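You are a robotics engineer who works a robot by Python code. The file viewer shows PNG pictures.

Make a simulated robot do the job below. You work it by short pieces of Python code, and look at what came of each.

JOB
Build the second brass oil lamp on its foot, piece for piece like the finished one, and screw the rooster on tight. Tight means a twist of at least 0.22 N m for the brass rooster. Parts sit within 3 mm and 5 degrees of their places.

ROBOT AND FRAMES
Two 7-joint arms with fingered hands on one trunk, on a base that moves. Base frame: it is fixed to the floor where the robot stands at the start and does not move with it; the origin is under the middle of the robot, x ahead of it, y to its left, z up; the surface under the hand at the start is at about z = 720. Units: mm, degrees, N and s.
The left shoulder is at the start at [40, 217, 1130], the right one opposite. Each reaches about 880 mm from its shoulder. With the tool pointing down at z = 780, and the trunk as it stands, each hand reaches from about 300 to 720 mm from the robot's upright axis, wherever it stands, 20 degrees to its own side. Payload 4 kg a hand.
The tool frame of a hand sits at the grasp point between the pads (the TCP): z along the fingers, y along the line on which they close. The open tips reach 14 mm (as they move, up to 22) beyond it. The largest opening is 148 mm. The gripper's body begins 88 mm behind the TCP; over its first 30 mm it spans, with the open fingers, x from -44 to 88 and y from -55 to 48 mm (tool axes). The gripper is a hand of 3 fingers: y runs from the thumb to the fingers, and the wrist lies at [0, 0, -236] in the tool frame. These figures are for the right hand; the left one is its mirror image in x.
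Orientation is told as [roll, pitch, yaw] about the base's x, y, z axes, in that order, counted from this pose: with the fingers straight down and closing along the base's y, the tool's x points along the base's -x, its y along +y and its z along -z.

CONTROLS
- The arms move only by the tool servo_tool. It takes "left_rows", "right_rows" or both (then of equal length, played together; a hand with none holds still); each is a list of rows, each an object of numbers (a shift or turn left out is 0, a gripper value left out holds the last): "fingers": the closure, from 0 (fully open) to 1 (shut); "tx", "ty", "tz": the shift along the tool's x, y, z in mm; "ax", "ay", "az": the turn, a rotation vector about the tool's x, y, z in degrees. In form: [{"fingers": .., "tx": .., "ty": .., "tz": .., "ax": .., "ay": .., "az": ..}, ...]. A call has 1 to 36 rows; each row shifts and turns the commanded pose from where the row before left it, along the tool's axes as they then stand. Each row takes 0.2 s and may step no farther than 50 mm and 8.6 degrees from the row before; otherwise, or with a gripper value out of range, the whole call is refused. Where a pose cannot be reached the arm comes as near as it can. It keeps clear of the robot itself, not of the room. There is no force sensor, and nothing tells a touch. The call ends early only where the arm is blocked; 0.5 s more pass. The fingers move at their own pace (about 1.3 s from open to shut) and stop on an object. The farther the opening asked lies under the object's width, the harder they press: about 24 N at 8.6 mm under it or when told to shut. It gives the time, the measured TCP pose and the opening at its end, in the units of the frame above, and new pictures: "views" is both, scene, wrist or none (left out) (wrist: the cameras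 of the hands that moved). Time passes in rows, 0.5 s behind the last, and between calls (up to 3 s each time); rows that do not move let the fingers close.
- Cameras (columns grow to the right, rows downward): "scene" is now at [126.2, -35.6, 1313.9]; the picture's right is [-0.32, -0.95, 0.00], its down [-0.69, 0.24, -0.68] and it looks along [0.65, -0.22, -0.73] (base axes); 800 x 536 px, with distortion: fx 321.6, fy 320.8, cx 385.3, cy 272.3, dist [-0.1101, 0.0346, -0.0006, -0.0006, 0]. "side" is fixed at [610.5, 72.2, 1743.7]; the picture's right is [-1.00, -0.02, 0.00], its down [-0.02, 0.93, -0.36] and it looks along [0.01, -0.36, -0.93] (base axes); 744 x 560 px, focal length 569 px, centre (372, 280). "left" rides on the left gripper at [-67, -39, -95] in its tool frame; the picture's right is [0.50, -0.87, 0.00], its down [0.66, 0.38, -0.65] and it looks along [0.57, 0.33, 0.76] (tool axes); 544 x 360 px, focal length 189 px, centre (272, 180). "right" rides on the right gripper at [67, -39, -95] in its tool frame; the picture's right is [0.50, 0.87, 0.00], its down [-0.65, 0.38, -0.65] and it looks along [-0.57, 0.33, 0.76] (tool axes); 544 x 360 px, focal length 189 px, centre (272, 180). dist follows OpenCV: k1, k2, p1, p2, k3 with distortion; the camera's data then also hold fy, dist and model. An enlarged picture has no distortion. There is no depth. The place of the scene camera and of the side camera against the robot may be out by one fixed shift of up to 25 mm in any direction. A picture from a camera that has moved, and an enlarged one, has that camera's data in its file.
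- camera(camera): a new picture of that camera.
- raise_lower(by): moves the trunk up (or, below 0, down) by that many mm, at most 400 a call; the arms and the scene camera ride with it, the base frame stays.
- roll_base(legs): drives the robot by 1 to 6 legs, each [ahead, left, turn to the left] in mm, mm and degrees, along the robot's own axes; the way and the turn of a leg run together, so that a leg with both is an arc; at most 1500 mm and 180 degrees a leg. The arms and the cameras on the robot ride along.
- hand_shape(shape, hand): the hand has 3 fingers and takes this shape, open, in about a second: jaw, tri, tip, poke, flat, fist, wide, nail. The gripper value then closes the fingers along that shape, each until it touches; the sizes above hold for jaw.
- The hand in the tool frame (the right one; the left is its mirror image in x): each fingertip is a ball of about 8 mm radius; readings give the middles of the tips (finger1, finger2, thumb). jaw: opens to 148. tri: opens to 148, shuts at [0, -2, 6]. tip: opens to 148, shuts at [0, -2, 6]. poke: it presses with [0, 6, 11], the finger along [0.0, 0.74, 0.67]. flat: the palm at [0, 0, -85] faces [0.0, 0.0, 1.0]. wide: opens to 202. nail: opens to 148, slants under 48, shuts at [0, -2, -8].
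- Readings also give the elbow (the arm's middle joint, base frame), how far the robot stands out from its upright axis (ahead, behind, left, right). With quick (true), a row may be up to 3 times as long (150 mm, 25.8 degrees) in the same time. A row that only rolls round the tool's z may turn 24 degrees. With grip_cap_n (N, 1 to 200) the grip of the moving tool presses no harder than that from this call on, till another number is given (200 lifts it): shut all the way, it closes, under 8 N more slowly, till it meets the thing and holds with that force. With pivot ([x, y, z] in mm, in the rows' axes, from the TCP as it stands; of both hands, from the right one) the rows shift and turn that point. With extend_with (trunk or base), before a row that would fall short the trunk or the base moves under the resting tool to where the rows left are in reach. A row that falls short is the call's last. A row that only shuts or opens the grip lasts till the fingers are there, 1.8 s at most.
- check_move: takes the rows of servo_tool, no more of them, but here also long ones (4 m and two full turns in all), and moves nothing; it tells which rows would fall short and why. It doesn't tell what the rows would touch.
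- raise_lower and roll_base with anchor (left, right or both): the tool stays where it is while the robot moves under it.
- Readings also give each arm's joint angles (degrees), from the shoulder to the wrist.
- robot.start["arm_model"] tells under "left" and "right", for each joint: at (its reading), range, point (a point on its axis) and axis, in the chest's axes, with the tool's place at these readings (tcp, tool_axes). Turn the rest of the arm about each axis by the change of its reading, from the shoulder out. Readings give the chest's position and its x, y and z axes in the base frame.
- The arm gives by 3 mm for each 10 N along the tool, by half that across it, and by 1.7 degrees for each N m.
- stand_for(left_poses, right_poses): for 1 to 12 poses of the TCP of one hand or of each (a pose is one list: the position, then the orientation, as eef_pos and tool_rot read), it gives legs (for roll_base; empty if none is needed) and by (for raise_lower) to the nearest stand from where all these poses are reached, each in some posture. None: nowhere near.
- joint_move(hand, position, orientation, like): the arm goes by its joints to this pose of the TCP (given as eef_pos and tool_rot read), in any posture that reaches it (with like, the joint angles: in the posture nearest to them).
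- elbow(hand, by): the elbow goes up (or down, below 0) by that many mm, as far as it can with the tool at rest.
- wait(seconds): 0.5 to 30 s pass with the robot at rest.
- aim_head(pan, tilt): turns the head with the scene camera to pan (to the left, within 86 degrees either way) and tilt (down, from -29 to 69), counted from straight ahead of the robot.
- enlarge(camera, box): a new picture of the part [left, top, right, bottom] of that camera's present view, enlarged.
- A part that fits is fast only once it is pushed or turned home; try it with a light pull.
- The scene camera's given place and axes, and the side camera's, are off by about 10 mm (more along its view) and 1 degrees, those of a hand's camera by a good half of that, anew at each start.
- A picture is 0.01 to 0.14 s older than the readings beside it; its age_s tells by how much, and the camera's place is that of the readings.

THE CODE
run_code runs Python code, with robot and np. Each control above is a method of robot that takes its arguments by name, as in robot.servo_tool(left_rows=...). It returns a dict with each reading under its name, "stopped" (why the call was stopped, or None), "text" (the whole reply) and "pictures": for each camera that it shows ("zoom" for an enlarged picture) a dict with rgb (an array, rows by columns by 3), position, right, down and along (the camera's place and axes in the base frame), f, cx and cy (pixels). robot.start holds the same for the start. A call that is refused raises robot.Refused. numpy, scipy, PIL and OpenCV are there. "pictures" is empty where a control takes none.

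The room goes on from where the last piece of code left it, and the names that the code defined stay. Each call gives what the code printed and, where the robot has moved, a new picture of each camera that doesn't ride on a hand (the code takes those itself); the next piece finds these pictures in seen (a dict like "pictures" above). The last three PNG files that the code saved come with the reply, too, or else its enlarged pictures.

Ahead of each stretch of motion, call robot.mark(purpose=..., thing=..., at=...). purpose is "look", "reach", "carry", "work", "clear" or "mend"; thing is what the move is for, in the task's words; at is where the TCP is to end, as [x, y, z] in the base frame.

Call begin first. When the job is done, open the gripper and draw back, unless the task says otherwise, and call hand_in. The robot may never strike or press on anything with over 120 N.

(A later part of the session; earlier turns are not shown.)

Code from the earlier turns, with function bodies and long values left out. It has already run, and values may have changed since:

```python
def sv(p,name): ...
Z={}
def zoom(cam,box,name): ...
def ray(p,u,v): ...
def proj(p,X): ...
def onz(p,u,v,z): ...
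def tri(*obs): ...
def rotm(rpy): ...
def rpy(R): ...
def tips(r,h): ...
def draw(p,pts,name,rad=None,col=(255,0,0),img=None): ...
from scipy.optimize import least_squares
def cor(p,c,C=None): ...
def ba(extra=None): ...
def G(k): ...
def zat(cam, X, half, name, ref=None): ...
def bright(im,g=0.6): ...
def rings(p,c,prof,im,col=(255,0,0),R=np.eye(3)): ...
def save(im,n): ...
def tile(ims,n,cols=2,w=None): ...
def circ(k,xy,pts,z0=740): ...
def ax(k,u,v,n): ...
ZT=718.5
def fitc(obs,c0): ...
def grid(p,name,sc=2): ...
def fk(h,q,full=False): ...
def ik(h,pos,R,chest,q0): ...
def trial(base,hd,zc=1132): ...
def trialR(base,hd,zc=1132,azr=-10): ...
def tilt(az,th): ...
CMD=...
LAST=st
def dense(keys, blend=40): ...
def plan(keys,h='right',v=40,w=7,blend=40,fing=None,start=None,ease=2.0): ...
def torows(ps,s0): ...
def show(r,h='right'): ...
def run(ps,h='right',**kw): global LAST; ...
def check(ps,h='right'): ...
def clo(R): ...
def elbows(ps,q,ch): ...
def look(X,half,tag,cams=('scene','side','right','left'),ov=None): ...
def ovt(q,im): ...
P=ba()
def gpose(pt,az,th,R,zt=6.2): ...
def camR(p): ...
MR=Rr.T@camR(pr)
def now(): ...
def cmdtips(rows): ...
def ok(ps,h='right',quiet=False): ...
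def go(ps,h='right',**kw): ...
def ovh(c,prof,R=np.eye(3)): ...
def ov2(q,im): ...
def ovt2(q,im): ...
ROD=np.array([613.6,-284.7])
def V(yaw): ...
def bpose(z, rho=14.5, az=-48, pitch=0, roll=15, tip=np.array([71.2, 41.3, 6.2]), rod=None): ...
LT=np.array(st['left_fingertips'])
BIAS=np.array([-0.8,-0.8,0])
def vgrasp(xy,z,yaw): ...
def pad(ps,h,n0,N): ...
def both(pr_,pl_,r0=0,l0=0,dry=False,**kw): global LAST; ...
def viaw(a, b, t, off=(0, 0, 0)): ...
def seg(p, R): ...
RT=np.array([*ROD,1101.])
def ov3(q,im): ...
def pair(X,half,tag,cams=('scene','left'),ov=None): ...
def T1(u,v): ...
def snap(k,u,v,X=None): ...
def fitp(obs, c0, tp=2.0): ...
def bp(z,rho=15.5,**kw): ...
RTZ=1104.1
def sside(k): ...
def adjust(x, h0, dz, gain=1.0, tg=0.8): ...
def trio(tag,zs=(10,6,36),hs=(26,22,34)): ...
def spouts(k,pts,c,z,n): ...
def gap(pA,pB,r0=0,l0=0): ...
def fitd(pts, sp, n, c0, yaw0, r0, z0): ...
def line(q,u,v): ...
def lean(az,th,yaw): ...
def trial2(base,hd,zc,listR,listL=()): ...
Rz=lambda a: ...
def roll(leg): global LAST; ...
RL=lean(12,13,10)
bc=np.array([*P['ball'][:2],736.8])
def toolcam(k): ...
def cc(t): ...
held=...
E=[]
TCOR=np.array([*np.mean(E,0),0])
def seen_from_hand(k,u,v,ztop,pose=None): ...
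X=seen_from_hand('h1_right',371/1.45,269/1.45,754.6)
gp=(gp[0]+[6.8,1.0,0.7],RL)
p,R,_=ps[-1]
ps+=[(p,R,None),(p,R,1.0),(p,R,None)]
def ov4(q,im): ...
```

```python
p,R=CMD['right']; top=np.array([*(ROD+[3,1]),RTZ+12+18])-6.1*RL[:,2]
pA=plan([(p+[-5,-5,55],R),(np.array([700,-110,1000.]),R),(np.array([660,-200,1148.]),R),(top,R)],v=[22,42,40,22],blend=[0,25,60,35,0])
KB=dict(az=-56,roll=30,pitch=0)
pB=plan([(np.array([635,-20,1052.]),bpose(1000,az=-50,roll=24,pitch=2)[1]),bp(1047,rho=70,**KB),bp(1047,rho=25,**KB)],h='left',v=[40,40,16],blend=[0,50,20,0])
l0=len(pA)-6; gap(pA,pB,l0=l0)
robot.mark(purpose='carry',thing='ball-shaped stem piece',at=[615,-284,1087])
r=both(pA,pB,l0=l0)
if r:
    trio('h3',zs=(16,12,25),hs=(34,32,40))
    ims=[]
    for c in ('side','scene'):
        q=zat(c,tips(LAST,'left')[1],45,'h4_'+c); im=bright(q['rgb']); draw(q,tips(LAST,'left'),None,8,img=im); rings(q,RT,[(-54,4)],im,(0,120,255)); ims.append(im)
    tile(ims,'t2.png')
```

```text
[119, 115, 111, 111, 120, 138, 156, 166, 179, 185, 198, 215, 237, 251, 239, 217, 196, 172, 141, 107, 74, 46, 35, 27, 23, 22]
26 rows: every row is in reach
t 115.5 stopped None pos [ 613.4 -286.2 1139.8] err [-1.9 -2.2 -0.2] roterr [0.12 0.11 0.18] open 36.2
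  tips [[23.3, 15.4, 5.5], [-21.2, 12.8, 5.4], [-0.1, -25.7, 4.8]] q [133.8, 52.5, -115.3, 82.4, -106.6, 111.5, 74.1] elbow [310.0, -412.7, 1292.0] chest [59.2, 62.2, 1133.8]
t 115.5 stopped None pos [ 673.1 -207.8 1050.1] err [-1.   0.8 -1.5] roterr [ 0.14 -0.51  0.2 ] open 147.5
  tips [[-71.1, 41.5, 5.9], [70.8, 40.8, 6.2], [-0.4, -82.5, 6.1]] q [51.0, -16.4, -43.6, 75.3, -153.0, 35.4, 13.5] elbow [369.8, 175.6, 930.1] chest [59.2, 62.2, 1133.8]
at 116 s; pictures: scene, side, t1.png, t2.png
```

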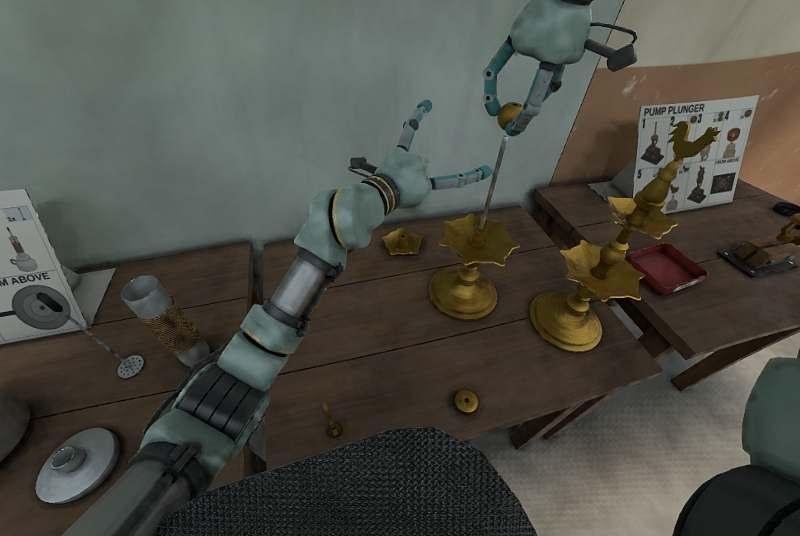

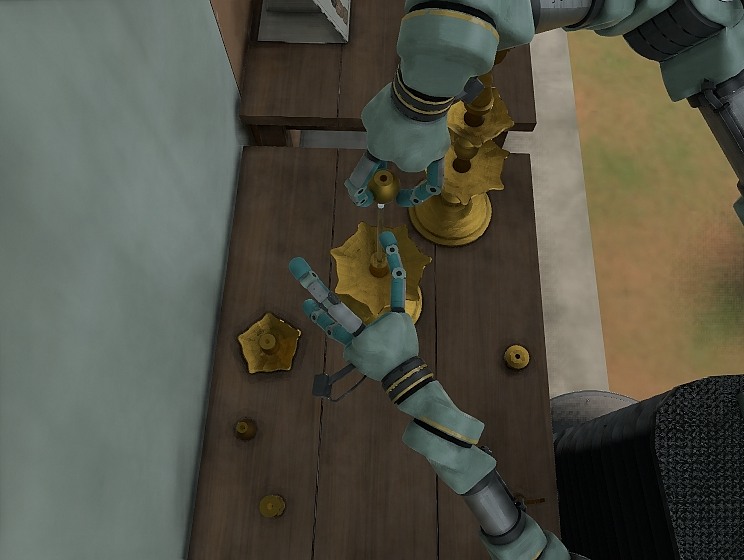

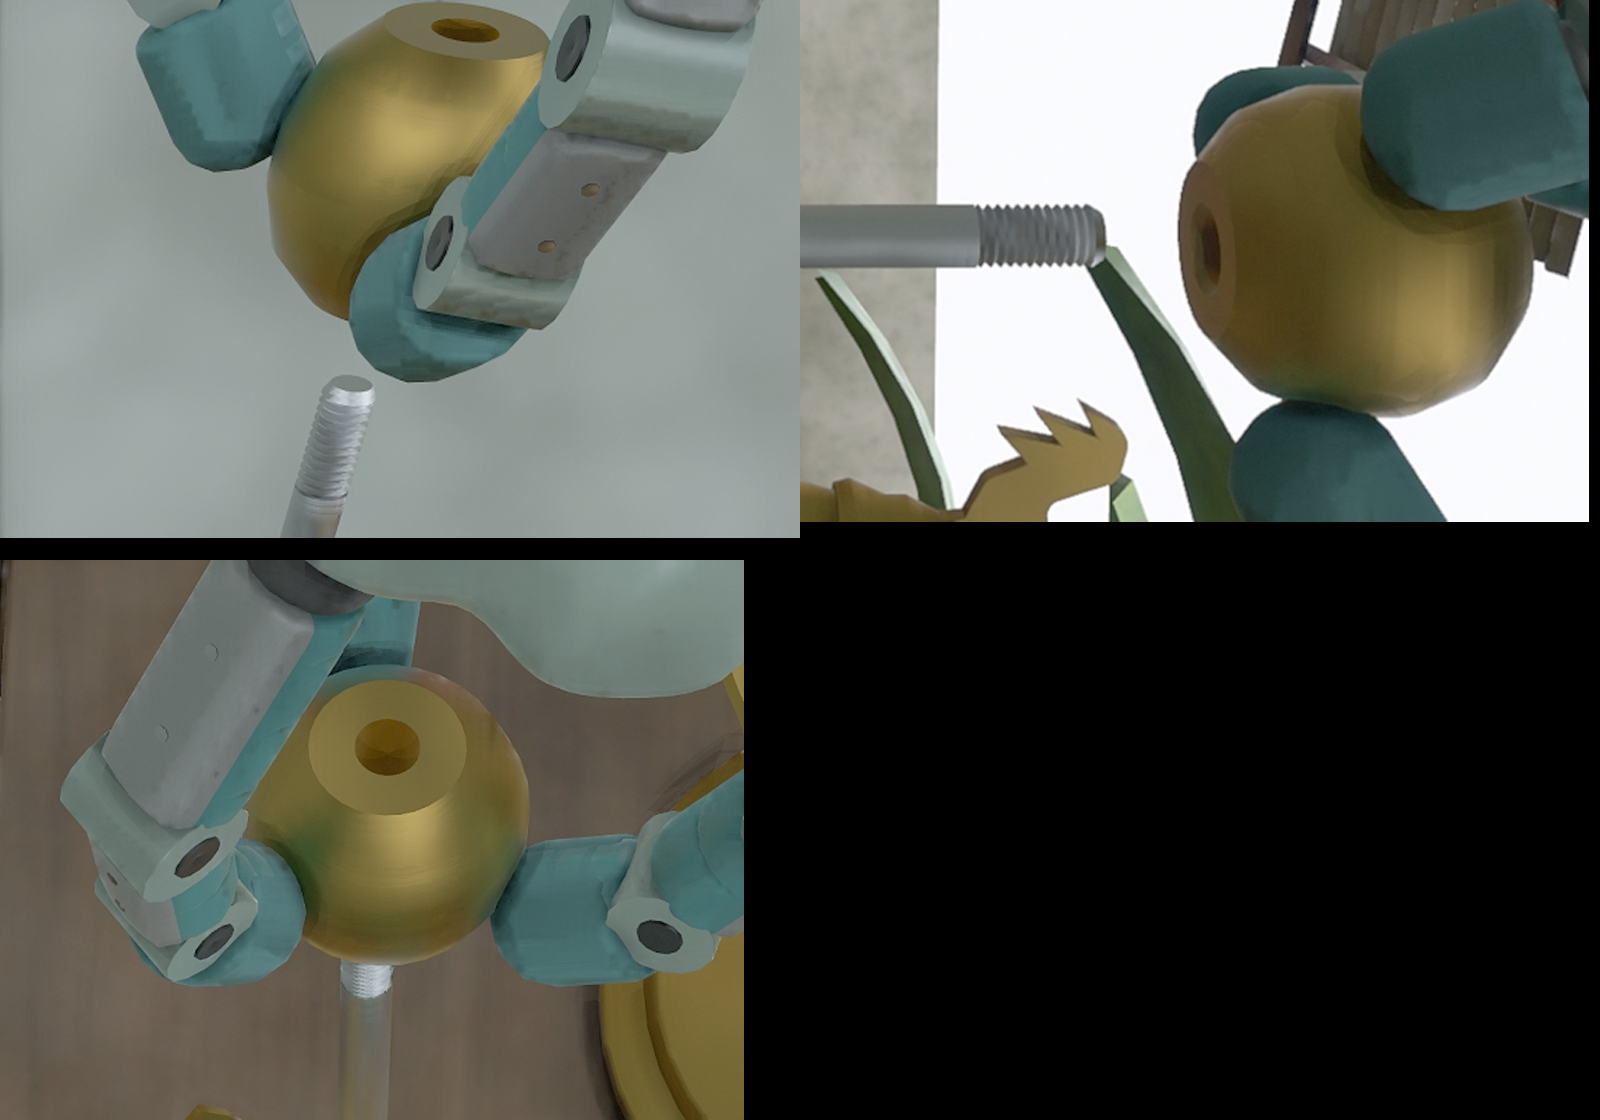

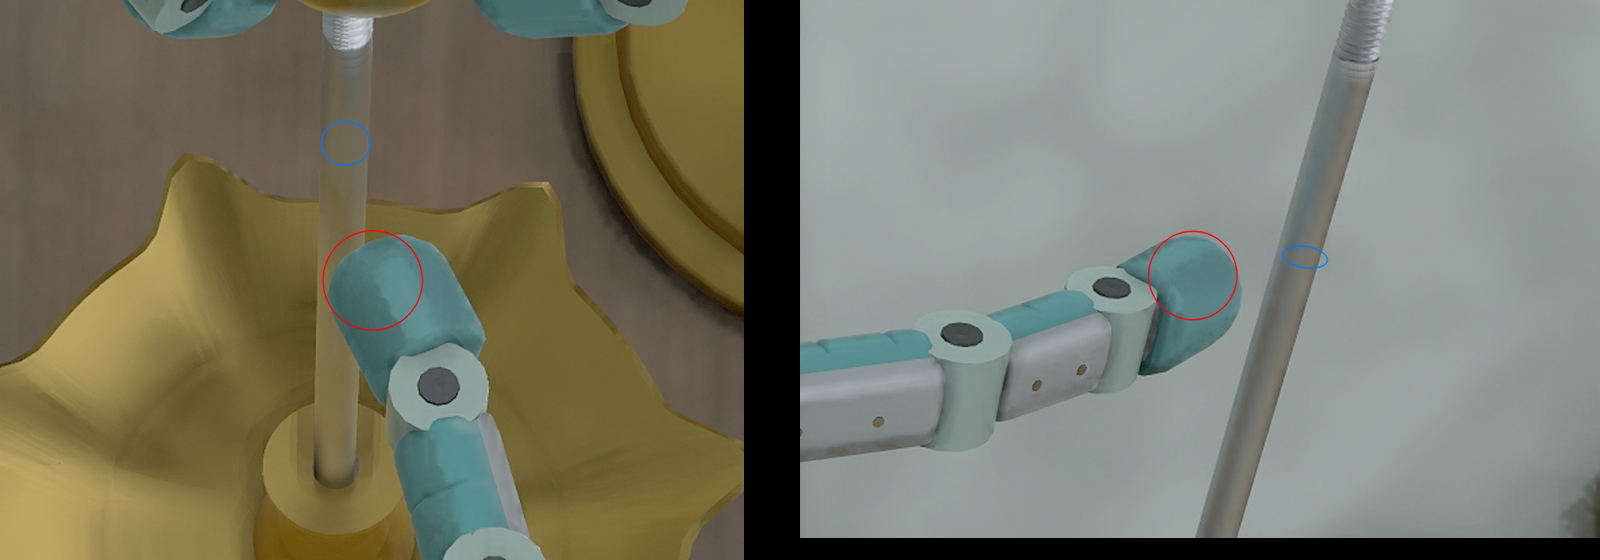

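```python
qs=snap('h3_scene',350,383); ql=snap('h3_left',*T1(1100,235)); qd=sside('h3_side')
x=fitp([(qs,465,30,36,0),(ql,*T1(1207,247),0,0),(ql,*T1(1178,240),0,11),(ql,*T1(1235,250),0,11),(ql,*T1(1201,159),0,11),(ql,*T1(1212,337),0,11),(qd,387,187,36,0)],RT+[0,0,13],tp=5)
q2=dict(G('h4_scene')); q2['position']=q2['position']+qs['position']-G('h3_scene')['position']
tb=tri((sside('h4_side'),388,290),(q2,392,290)); print(tb)
BOFF=tb[0]-(CMD['left'][0]+CMD['left'][1]@LT[1]); print(BOFF.round(1))
```

```text
bottom - rod tip [-1.6   0.1  12.97] tilt [ 1.1  -0.27] sd [0.13 0.28 0.09 0.51 0.24] res [ 0.1 -1.8 -1.8  0.1  1.2  1.4  1.5  1.6  0.4  0.7  0.2 -0.1]
(array([ 606.1, -258.7, 1047.5]), [0.7, 0.7])
[-3.3  1.1 -3.9]
at 116 s; pictures: none, as the robot has not moved
```

```python
t=adjust(x,24,-8.5,tg=0.7); t=(t[0]+[0.3,0,0],t[1])
r=both(plan([t],v=4,ease=1),plan([bp(1047,rho=13.5,**KB)],h='left',v=5,ease=1))
trio('h5',zs=(16,8,25),hs=(34,28,40))
```

```text
4 rows: every row is in reach
t 116.7 stopped None pos [ 615.2 -287.2 1130.1] err [-2.  -3.4 -1.4] roterr [ 0.45  0.15 -0.01] open 36.2
  tips [[23.3, 15.4, 5.5], [-21.2, 12.8, 5.4], [-0.1, -25.7, 4.8]] q [132.9, 52.6, -115.3, 83.1, -106.9, 110.6, 74.9] elbow [311.4, -413.5, 1288.1] chest [59.2, 62.1, 1133.8]
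t 116.7 stopped None pos [ 676.3 -221.1 1049.7] err [-2.6  0.4 -1.4] roterr [ 0.14 -0.51  0.2 ] open 147.5
  tips [[-71.1, 41.5, 5.9], [70.8, 40.8, 6.2], [-0.4, -82.5, 6.1]] q [52.0, -18.3, -43.6, 71.7, -152.2, 33.6, 12.9] elbow [366.0, 165.3, 938.4] chest [59.2, 62.1, 1133.8]
at 117 s; pictures: scene, side, t1.png
```

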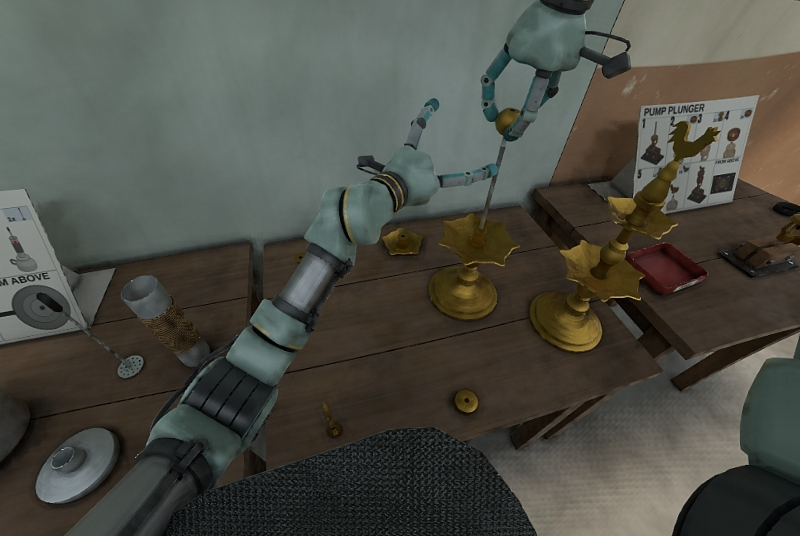

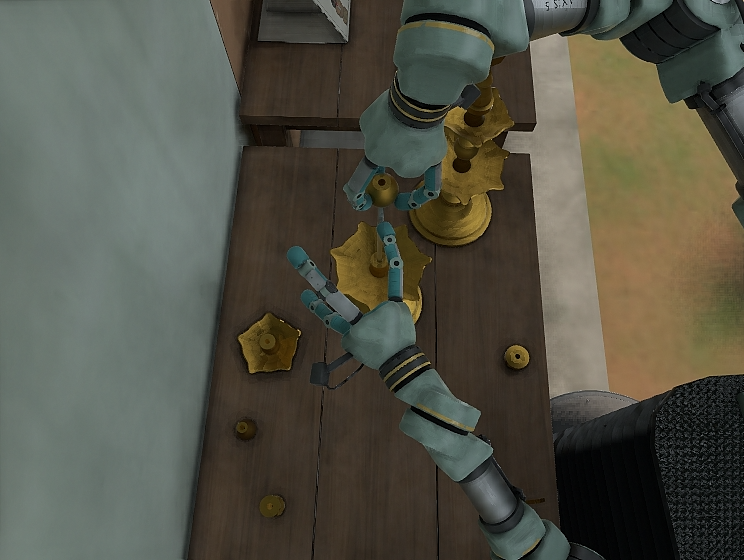

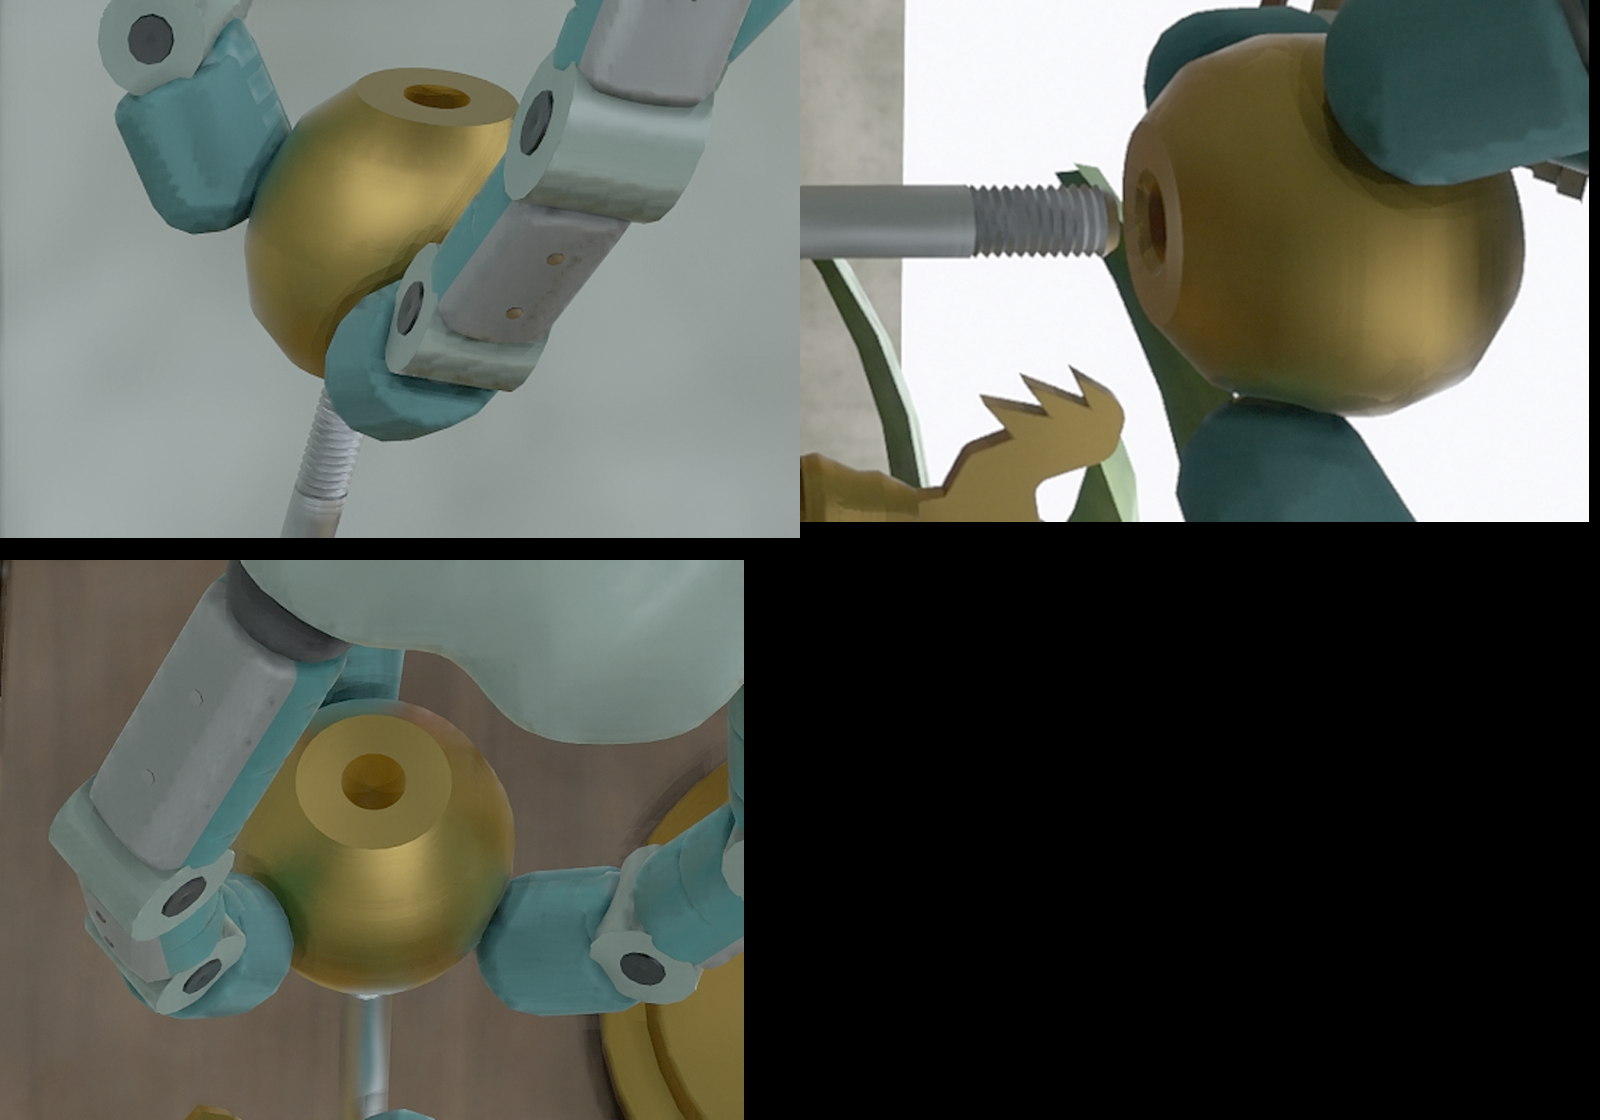

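```python
p,R=CMD['right']
r=go(plan([(p+[0,0,-3],R),(p+[0,0,-11],R),(p+[0,0,-47],R)],v=[3,3.5,10],ease=1,blend=0))
pair(RT+[0,0,-35],50,'h6')
```

```text
t 118.7 stopped None pos [ 614.1 -286.5 1085.9] err [-3.1 -2.7  1.4] roterr [ 0.37  0.04 -0.03] open 36.2
  tips [[23.3, 15.4, 5.5], [-21.2, 12.8, 5.4], [-0.1, -25.7, 4.8]] q [128.1, 55.9, -113.9, 88.8, -108.0, 105.1, 80.5] elbow [313.7, -429.2, 1261.2] chest [59.2, 62.1, 1133.8]
at 119 s; pictures: scene, side, t1.png
```

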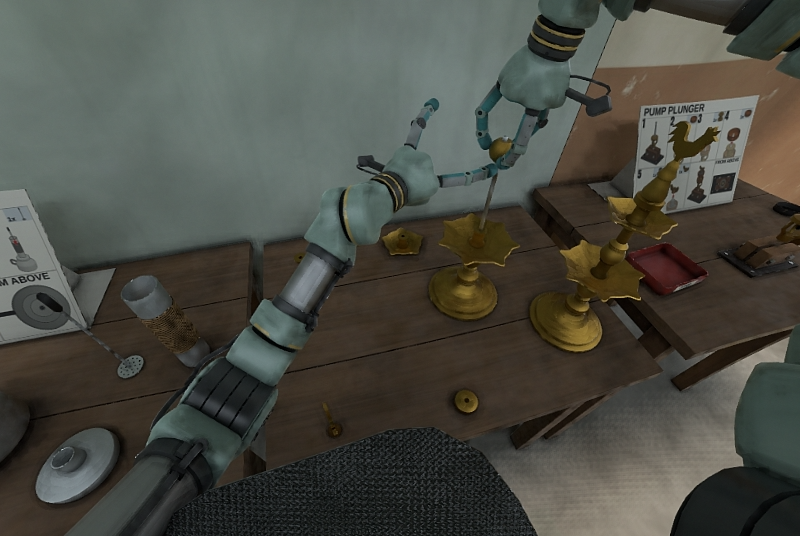

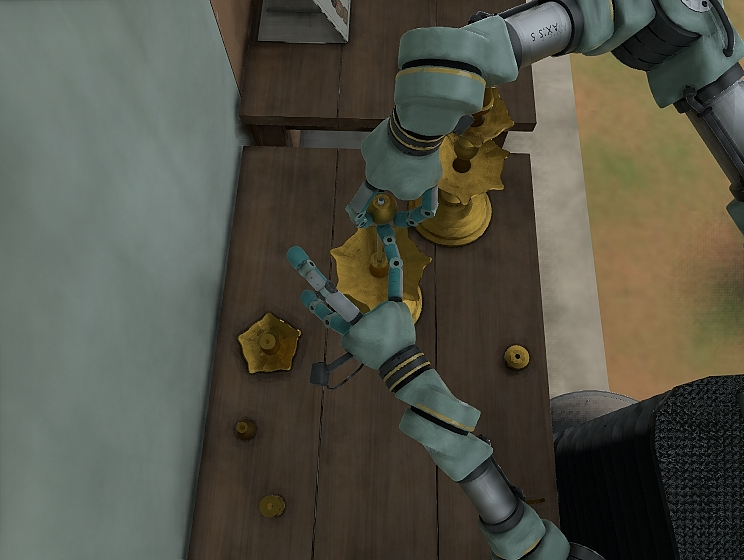

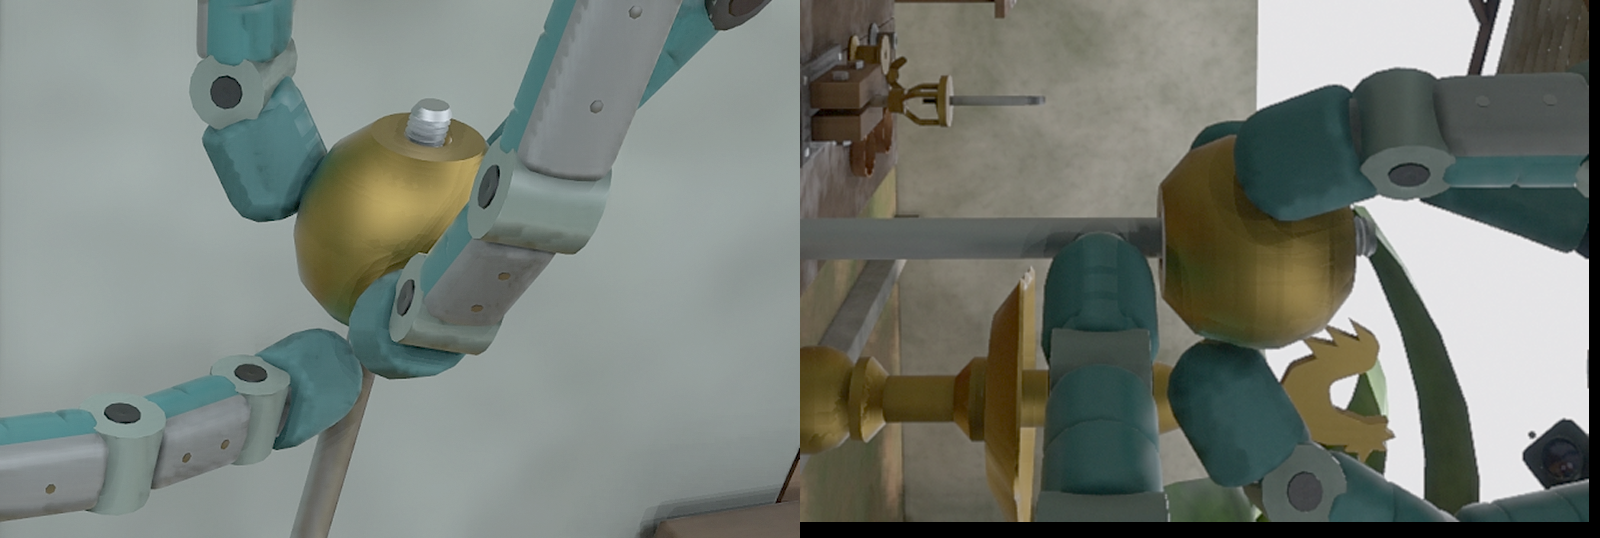

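```python
K3=dict(az=-56,roll=30,pitch=4)
robot.mark(purpose='carry',thing='ball-shaped stem piece',at=bp(927,rho=13.5,**K3)[0].round(0).tolist())
p,R=CMD['right']
pA=[(p,R,clo(33)),(p,R,None)]+plan([(p+[0,0,62],R)],v=16)
pB=plan([bp(990,rho=13,az=-56,roll=30,pitch=2),bp(928,rho=13,**K3),bp(926.5,rho=22,**K3),bp(921,rho=28,**K3),bp(920,rho=36,**K3),bp(935,rho=70,**K3)],h='left',v=[20,18,4,3.5,4,14],ease=2.5,blend=[0,0,4,3,3,4,0])
r=both(pA,pB,l0=3)
Q=look([*ROD,925],50,'h7',cams=('scene','left'))
```

```text
21 rows: every row is in reach
t 124.3 stopped None pos [ 614.4 -286.6 1146.5] err [-2.8 -2.8 -0. ] roterr [ 0.37  0.04 -0.03] open 49.8
  tips [[27.8, 16.5, 6.0], [-28.0, 17.3, 6.3], [0.6, -32.8, 5.8]] q [133.9, 51.6, -114.9, 80.9, -107.4, 113.0, 72.6] elbow [313.2, -410.1, 1294.3] chest [58.8, 62.6, 1133.8]
t 124.3 stopped None pos [ 665.1 -166.1  938.9] err [-2.   0.1 -0.6] roterr [-0.02 -0.29 -0.1 ] open 147.5
  tips [[-71.1, 41.5, 5.9], [70.8, 40.8, 6.2], [-0.4, -82.5, 6.1]] q [43.1, -8.1, -48.1, 76.5, -142.6, 29.0, 6.4] elbow [341.0, 224.3, 881.0] chest [58.8, 62.6, 1133.8]
at 124 s; pictures: scene, side, t1.png
```

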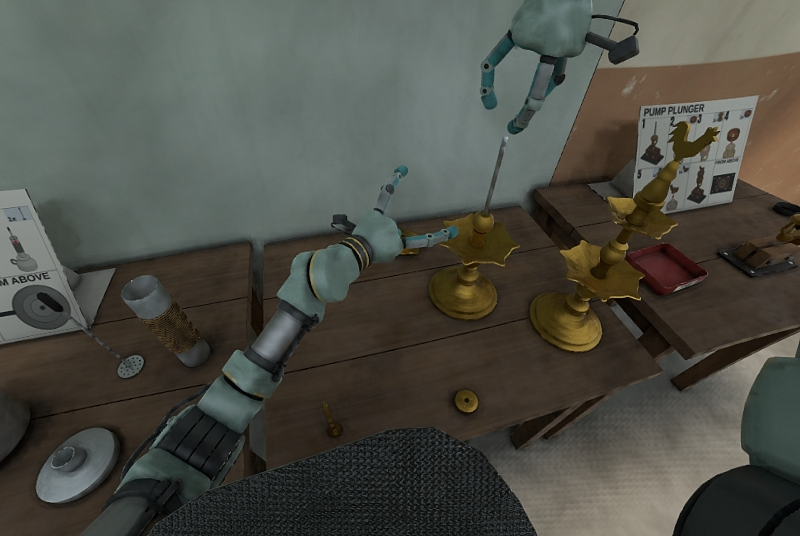

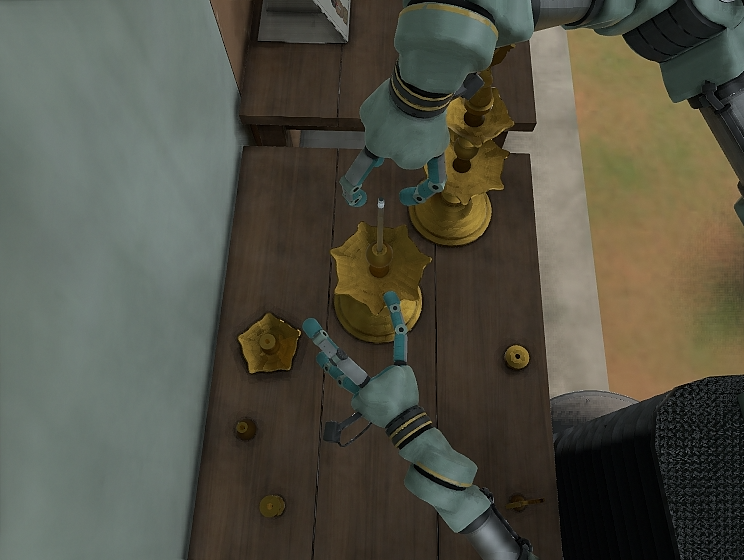

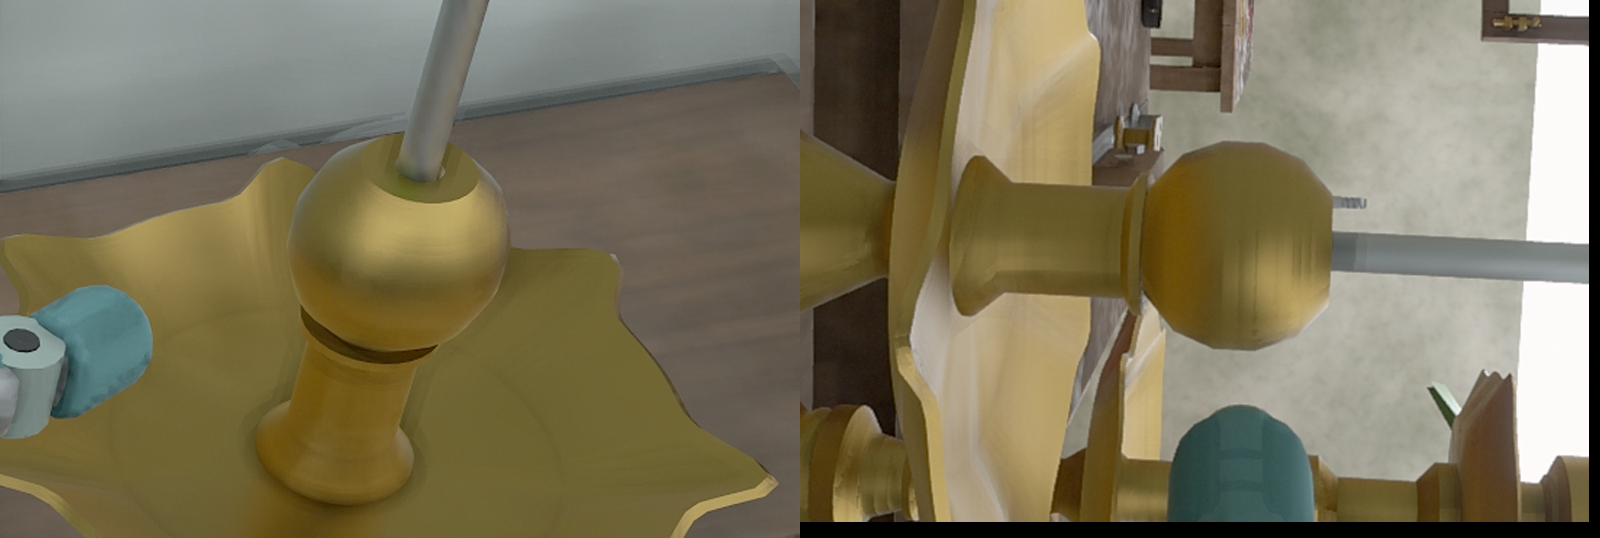

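```python
SC2=cor(seen['scene'],'scene')
b=onz(SC2,130,366,ZT); print(b.round(0),circ(SC2,b,[(40,296),(41,296)],950))
for uv in [(0,390),(25,400),(28,430)]: print(uv,onz(SC2,*uv,800).round(0))
for uv in [(28,190),(82,325),(0,345)]: print('poster',uv,onz(SC2,*uv,ZT).round(0))
far=[('m',[740,80,950],lean(12,6,25)),('spool',[783,73,775],V(25)),('m',[700,-100,1100],V(15)),('rod',[*ROD,1172],V(10)),('in',[*ROD,1022],V(10)),('up',[*ROD,1135],V(10)),('small',[812,-194,750],lean(-12,3,-20)),('rod',[*ROD,1150],lean(-12,3,10)),('m',[480,-200,950],V(20)),('disc',[366,-179,734],V(30)),('m',[620,-150,950],V(20)),('cone',[842,-47,735],lean(0,6,10)),('m',[520,0,950],V(10)),('roo',[385,90,775],V(0)),('m',[520,-100,1000],V(10)),('rodroo',[*ROD,1165],V(0))]
trial2((45,95),35,1132,far)
trial2((45,95),35,1090,far)
```

```text
[605. 458. 718.] (array([9.52e+02, 9.00e-01]), array([0., 0.]))
(0, 390) [557. 606. 800.]
(25, 400) [526. 558. 800.]
(28, 430) [471. 529. 800.]
poster (28, 190) [1452. 1027.  718.]
poster (82, 325) [745. 600. 718.]
poster (0, 345) [732. 758. 718.]
(45, 95) 35 1132
   r m 0.0 [ 110.   52. -115.   80. -110.   96.   96.] elbow [ 551. -149. 1205.]
   r spool 0.0 [  86.   42. -110.   51. -101.   83.   83.] elbow [ 567.  -81. 1099.]
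   r m 0.0 [ 145.   65. -132.   78. -119.  131.   70.] elbow [ 482. -259. 1261.]
   r rod 76.6 [ 167.   70. -144.   60. -154.  161.   24.] elbow [ 441. -306. 1262.]
   r in 59.2 [ 167.   90. -144.   81. -161.  159.   37.] elbow [ 435. -344. 1145.]
   r up 72.0 [ 167.   75. -144.   66. -155.  161.   27.] elbow [ 442. -318. 1235.]
   r small 0.0 [  77.   62. -105.   38.  -95.   78.   97.] elbow [ 536. -204. 1077.]
   r rod 0.0 [ 19. 131. -26.  84. -88. 109.  58.] elbow [ 327. -322. 1355.]
   r m 0.0 [ 41. 125. -54. 134. -98.  80.  98.] elbow [ 292. -381. 1286.]
   r disc 22.3 [   6.  103.  -76.  141. -159.   47.  150.] elbow [ 412. -358. 1183.]
   r m 0.0 [  2. 112. -15. 109. -97.  86.  92.] elbow [ 418. -328. 1261.]
   r cone 87.9 [-63. 137.  -0.  76. -43.  31.  96.] elbow [ 552. -121. 1226.]
   r m 0.0 [-21. 144.  -4. 132. -71.  44. 139.] elbow [ 434. -163. 1396.]
   r roo 105.0 [-62. 144.  21. 126. -84.  37. 169.] elbow [ 549.  -70. 1249.]
   r m 0.0 [  3. 138. -22. 130. -71.  60. 115.] elbow [ 357. -260. 1397.]
   r rodroo 0.0 [  8. 140. -35.  78. -69. 103.  59.] elbow [ 335. -270. 1400.]
(45, 95) 35 1090
   r m 0.0 [ 115.   51. -115.   78. -109.  101.   92.] elbow [ 546. -147. 1184.]
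   r spool 0.0 [  91.   44. -112.   55. -102.   87.   83.] elbow [ 568.  -90. 1083.]
   r m 0.0 [ 151.   60. -139.   72. -115.  132.   65.] elbow [ 474. -243. 1254.]
   r rod 82.2 [ 167.   65. -144.   53. -153.  161.   20.] elbow [ 439. -291. 1248.]
   r in 63.2 [ 167.   85. -143.   76. -161.  161.   33.] elbow [ 439. -338. 1133.]
   r up 77.3 [ 167.   70. -144.   59. -154.  161.   24.] elbow [ 441. -304. 1224.]
   r small 0.0 [  86.   65. -111.   44.  -98.   82.   99.] elbow [ 533. -218. 1064.]
   r rod 0.0 [ 14. 136. -25.  77. -84. 113.  51.] elbow [ 326. -298. 1339.]
   r m 0.0 [ 39. 129. -47. 132. -92.  84.  92.] elbow [ 276. -374. 1265.]
   r disc 41.1 [  20.  110.  -82.  141. -139.   43.  133.] elbow [ 381. -368. 1181.]
   r m 0.0 [  2. 120. -16. 107. -87.  83.  88.] elbow [ 405. -309. 1267.]
   r cone 61.4 [-63. 139.  -0.  71. -39.  38.  90.] elbow [ 552. -110. 1187.]
   r m 0.0 [-14. 144.  -2. 130. -66.  53. 131.] elbow [ 408. -180. 1367.]
   r roo 96.1 [-52. 144.  19. 132. -81.  39. 169.] elbow [ 530.  -84. 1251.]
   r m 0.0 [  8. 139. -19. 126. -69.  70. 108.] elbow [ 335. -269. 1359.]
   r rodroo 0.0 [  6. 142. -32.  70. -72. 112.  51.] elbow [ 338. -258. 1366.]
at 124 s; pictures: none, as the robot has not moved
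```

```python
def vcheck(base,hd,dz,keys,names):
    b0=np.array(LAST['robot x, y, heading']); D=Rz(hd-b0[2]); s=[D@(CMD['right'][0]-[*b0[:2],0])+[*base,dz],D@CMD['right'][1]]
    t=robot.check_move(right_rows=torows([(np.array(p,float),R,None) for p,R in keys],s))['text']; print(base,hd,dz,'|',t.split('\n')[0][:260])
def seqs(ls,lm,lc):
    Rs=lean(17,ls,25); Rs2=lean(17,ls,10); Rm=lean(-8,lm,-20); Rm2=Rz(30)@Rm; Rc=lean(5,lc,10)
    A=[([740,60,950],Rs),([783,73,770],Rs),([740,0,950],Rs),([660,-200,1170],Rs2),([*ROD,1165],Rs2),([*ROD,1022],Rs2),([*ROD,1135],Rs2),([720,-220,1120],Rm),([790,-194,900],Rm),([812,-194,750],Rm),([780,-194,900],Rm),([720,-220,1160],Rm2),([*ROD,1150],Rm2),([*ROD,1038],Rm2),([*ROD,1135],Rm2),([500,-200,1100],V(20)),([400,-180,900],V(30)),([366,-179,734],V(30)),([400,-180,900],V(30)),([500,-200,1130],V(20))]
    B=[([680,-150,1100],Rc),([800,-50,880],Rc),([842,-47,738],Rc),([800,-50,880],Rc),([680,-200,1140],Rc),([*ROD,1135],Rc),([*ROD,1075],Rc),([*ROD,1135],Rc),([500,-100,1100],V(10)),([420,60,900],V(0)),([385,90,775],V(0)),([420,60,900],V(0)),([520,-150,1150],V(0)),([*ROD,1175],V(0))]
    return A,B
for base,hd,dz,l in [((48,70),20,0,(10,11,17)),((48,70),20,-40,(9,10,16)),((46,80),25,-40,(5,7,13)),((46,80),25,0,(7,9,15))]:
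    A,B=seqs(*l); vcheck(base,hd,dz,A,0); vcheck(base,hd,dz,B,0)
```

```text
(48, 70) 20 0 | right hand would fall short: row 2, 3, 17, 18, 19 (row 2: the arm would meet the other arm; short by 86.0 mm and 0.0 degrees; another posture of the arm reaches the last pose; with extend_with the robot looks for a place from which the rows are in reach)
(48, 70) 20 0 | every row is in reach
(48, 70) 20 -40 | right hand would fall short: row 2, 17, 18, 19 (row 2: the arm would meet the other arm; short by 41.0 mm and 0.0 degrees; another posture of the arm reaches the last pose; with extend_with the robot looks for a place from which the rows are in reach)
(48, 70) 20 -40 | every row is in reach
(46, 80) 25 -40 | right hand would fall short: row 17, 18, 19 (row 17: joint 4 at its end (1 is at the shoulder); short by 35.0 mm and 2.0 degrees; another posture of the arm reaches the last pose; with extend_with the robot looks for a place from which the rows are in reach)
(46, 80) 25 -40 | every row is in reach
(46, 80) 25 0 | right hand would fall short: row 17, 18, 19, 20 (row 17: joint 4 at its end (1 is at the shoulder); short by 51.0 mm and 2.0 degrees; another posture of the arm reaches the last pose; with extend_with the robot looks for a place from which the rows are in reac
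(46, 80) 25 0 | every row is in reach
at 124 s; pictures: scene, side
```

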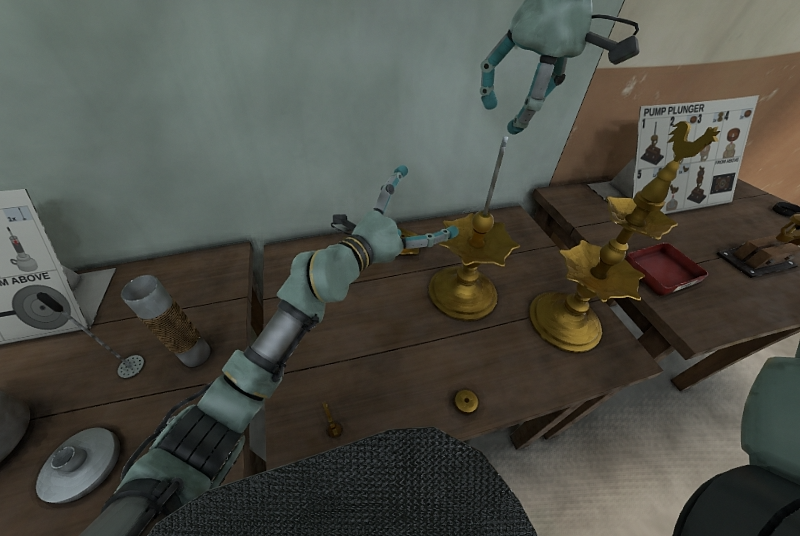

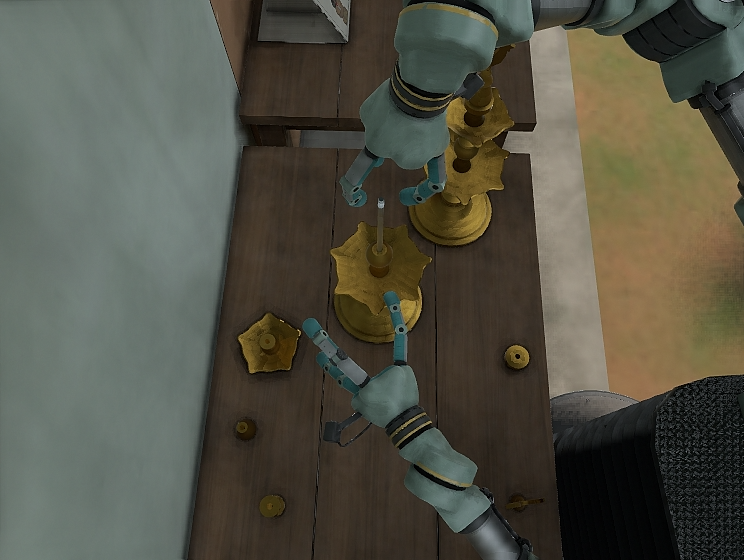

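```python
for pk,Rk in [(np.array([535,175,1140.]),bpose(1000,az=-35,roll=15,pitch=-12)[1]),(np.array([560,170,1130.]),bpose(1000,az=-35,roll=15,pitch=-15)[1]),(np.array([590,160,1110.]),bpose(1000,az=-36,roll=15,pitch=-10)[1])]:
    pB=plan([(np.array([635,-60,1010.]),bpose(900,az=-50,roll=24,pitch=0)[1]),(pk,Rk)],h='left',v=[36,42],blend=[0,50,0])
    if ok(pB,'left'): break
else: raise SystemExit
print(pk)
robot.mark(purpose='clear',thing='ball-shaped stem piece',at=pk.round(0).tolist())
r=run(pB,'left')
b0=np.array(LAST['robot x, y, heading']); d=Rz(-b0[2]-10.4)@np.array([46-b0[0],80-b0[1],0]); print(b0,d)
robot.mark(purpose='reach',thing='spool-shaped stem piece',at=[780,73,770])
r=roll([float(d[0]),float(d[1]),float(25-b0[2])])
r=robot.aim_head(pan=-48,tilt=36); LAST=r
```

```text
left hand would fall short: row 8, 9, 10 (row 8: the arm would meet the robot's body; short by 22.0 mm and 2.0 degrees; another posture of the arm reaches the last pose; with extend_with the robot looks for a place from which the rows are in reach)
every row is in reach
[ 560.  170. 1130.]
t 128.3 stopped None pos [ 556.4  170.3 1128.7] err [-3.6  0.3 -1.3] roterr [ 0.14 -0.11 -0.13] open 147.5
  tips [[-71.1, 41.5, 5.9], [70.8, 40.8, 6.2], [-0.4, -82.5, 6.1]] q [26.2, 16.0, -12.4, 138.7, -161.0, 57.6, 6.1] elbow [251.0, 386.8, 827.0] chest [58.7, 62.6, 1132.0]
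[53.2 59.4  4.2] [-1.77487725 21.74970829  0.        ]
None [53.2 59.4  4.2] [47.4 79.9 24.7]
t 130.2 stopped None pos [ 693.6  -45.6 1145.8] err [-2.3 -1.6 -0.7] roterr [0.45 0.35 0.31] open 49.8
  tips [[27.8, 16.5, 6.0], [-28.0, 17.3, 6.3], [0.6, -32.8, 5.8]] q [133.5, 51.1, -115.0, 79.9, -107.2, 113.0, 72.1] elbow [457.2, -260.6, 1292.5] chest [47.8, 82.4, 1131.9]
t 130.2 stopped None pos [ 478.6  361.  1129.1] err [-4.8  0.  -0.9] roterr [0.2  0.04 0.14] open 147.5
  tips [[-71.1, 41.5, 5.9], [70.8, 40.8, 6.2], [-0.4, -82.5, 6.1]] q [26.4, 16.0, -12.4, 138.0, -160.6, 57.3, 6.0] elbow [116.0, 460.4, 826.9] chest [47.8, 82.4, 1131.9]
at 132 s; pictures: scene, side
```

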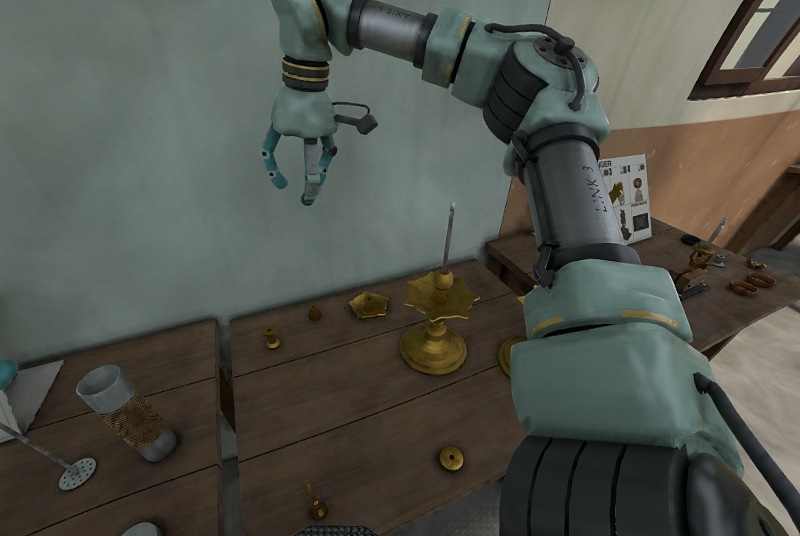

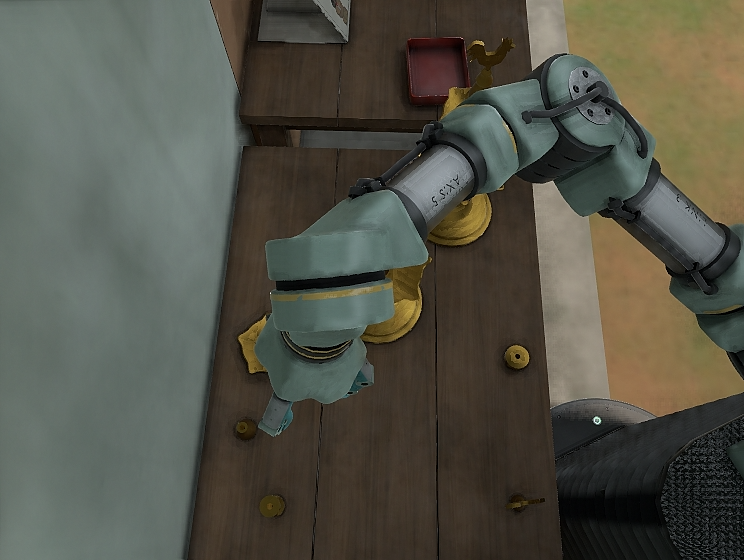

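```python
RL=lean(15,7,25); sc=np.array([*P['spool'][:2],718.5+47]); gp=(sc-6.1*RL[:,2]+[4.5,0.5,0.5],RL)
ps=plan([(np.array([755,55,930.]),RL),(gp[0]-70*RL[:,2],RL),(gp[0]-28*RL[:,2],RL)],v=[42,40,20],blend=[0,60,25,0],fing=clo(29))
r=go(ps)
def ov4(q,im): rings(q,[*sc[:2],718.5],[(0,16),(52,16),(52,4.5)],im,(0,120,255)); draw(q,tips(LAST,'right'),None,8,img=im)
Q=look(sc+[0,0,0],50,'i1',cams=('scene','right'),ov=ov4)
```

```text
t 134.5 stopped None pos [775.2  74.4 800. ] err [-3.   1.9  0.2] roterr [0.47 0.21 0.29] open 42.8
  tips [[24.5, 15.4, 6.1], [-24.6, 13.8, 6.3], [-0.1, -29.5, 5.9]] q [87.3, 30.8, -106.8, 53.4, -107.1, 80.2, 89.2] elbow [538.8, -109.7, 1104.2] chest [48.3, 82.7, 1132.0]
at 135 s; pictures: scene, side, t1.png
```

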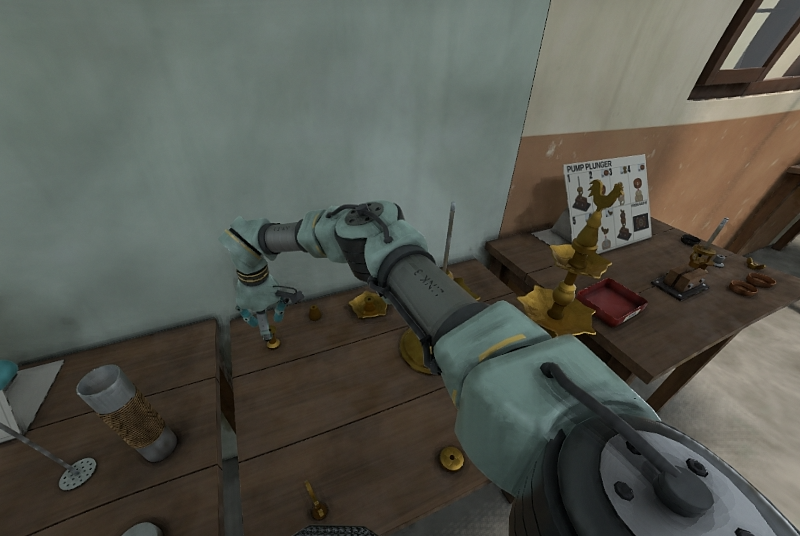

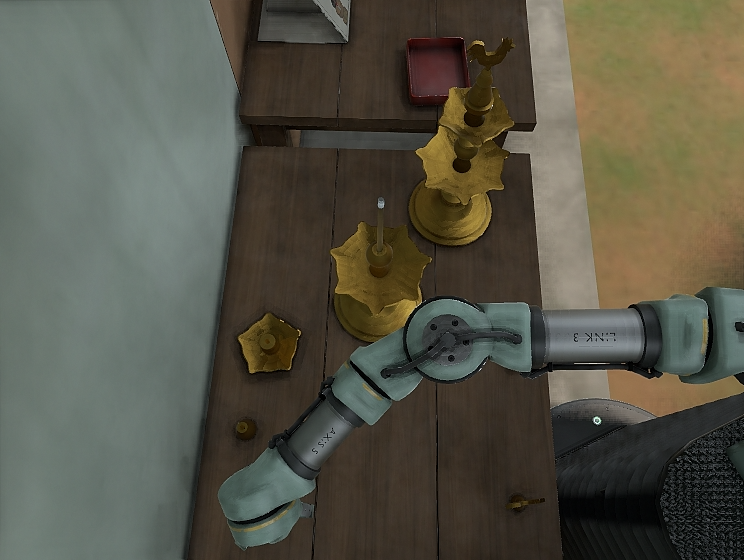

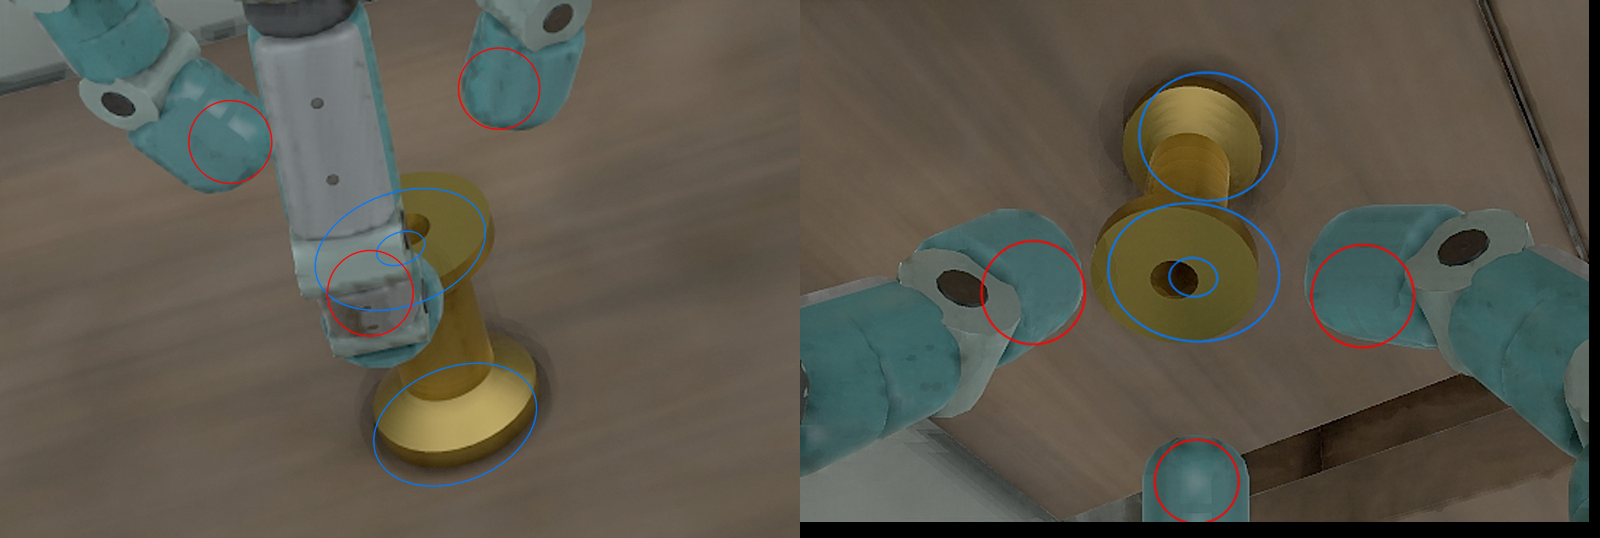

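```python
def handring(k,pts,r,pose=None,z0=770):
    p,R=CMD['right'] if pose is None else pose
    def f(x): return [np.linalg.norm(seen_from_hand(k,u,v,x[2],(p,R))[:2]-x[:2])-r for u,v in pts]
    c=seen_from_hand(k,*np.mean(pts,0),z0,(p,R)); s=least_squares(f,c); return s.x.round(1),s.fun.round(2)
print(seen_from_hand('i1_right',*T1(1174,279),770.5).round(1),'aimed at',(gp[0]+6.1*RL[:,2]).round(1))
print(handring('i1_right',[T1(1091,272),T1(1259,280),T1(1175,208),T1(1175,343)],15.9))
print('check on the large dish (top 758.5):',handring('f1_right',[T1(1104,250),T1(1249,252),T1(1176,188),T1(1176,311)],13.9,(np.array([593.6,-40.2,785.1]),V(23))))
```

```text
[785.1  71.7 770.5] aimed at [782.2  73.6 766. ]
(array([786.6,  73.5, 767.9]), array([-0., -0.,  0.,  0.]))
check on the large dish (top 758.5): (array([596.8, -38. , 756.6]), array([-0.06, -0.06,  0.06,  0.06]))
at 135 s; pictures: none, as the robot has not moved
```

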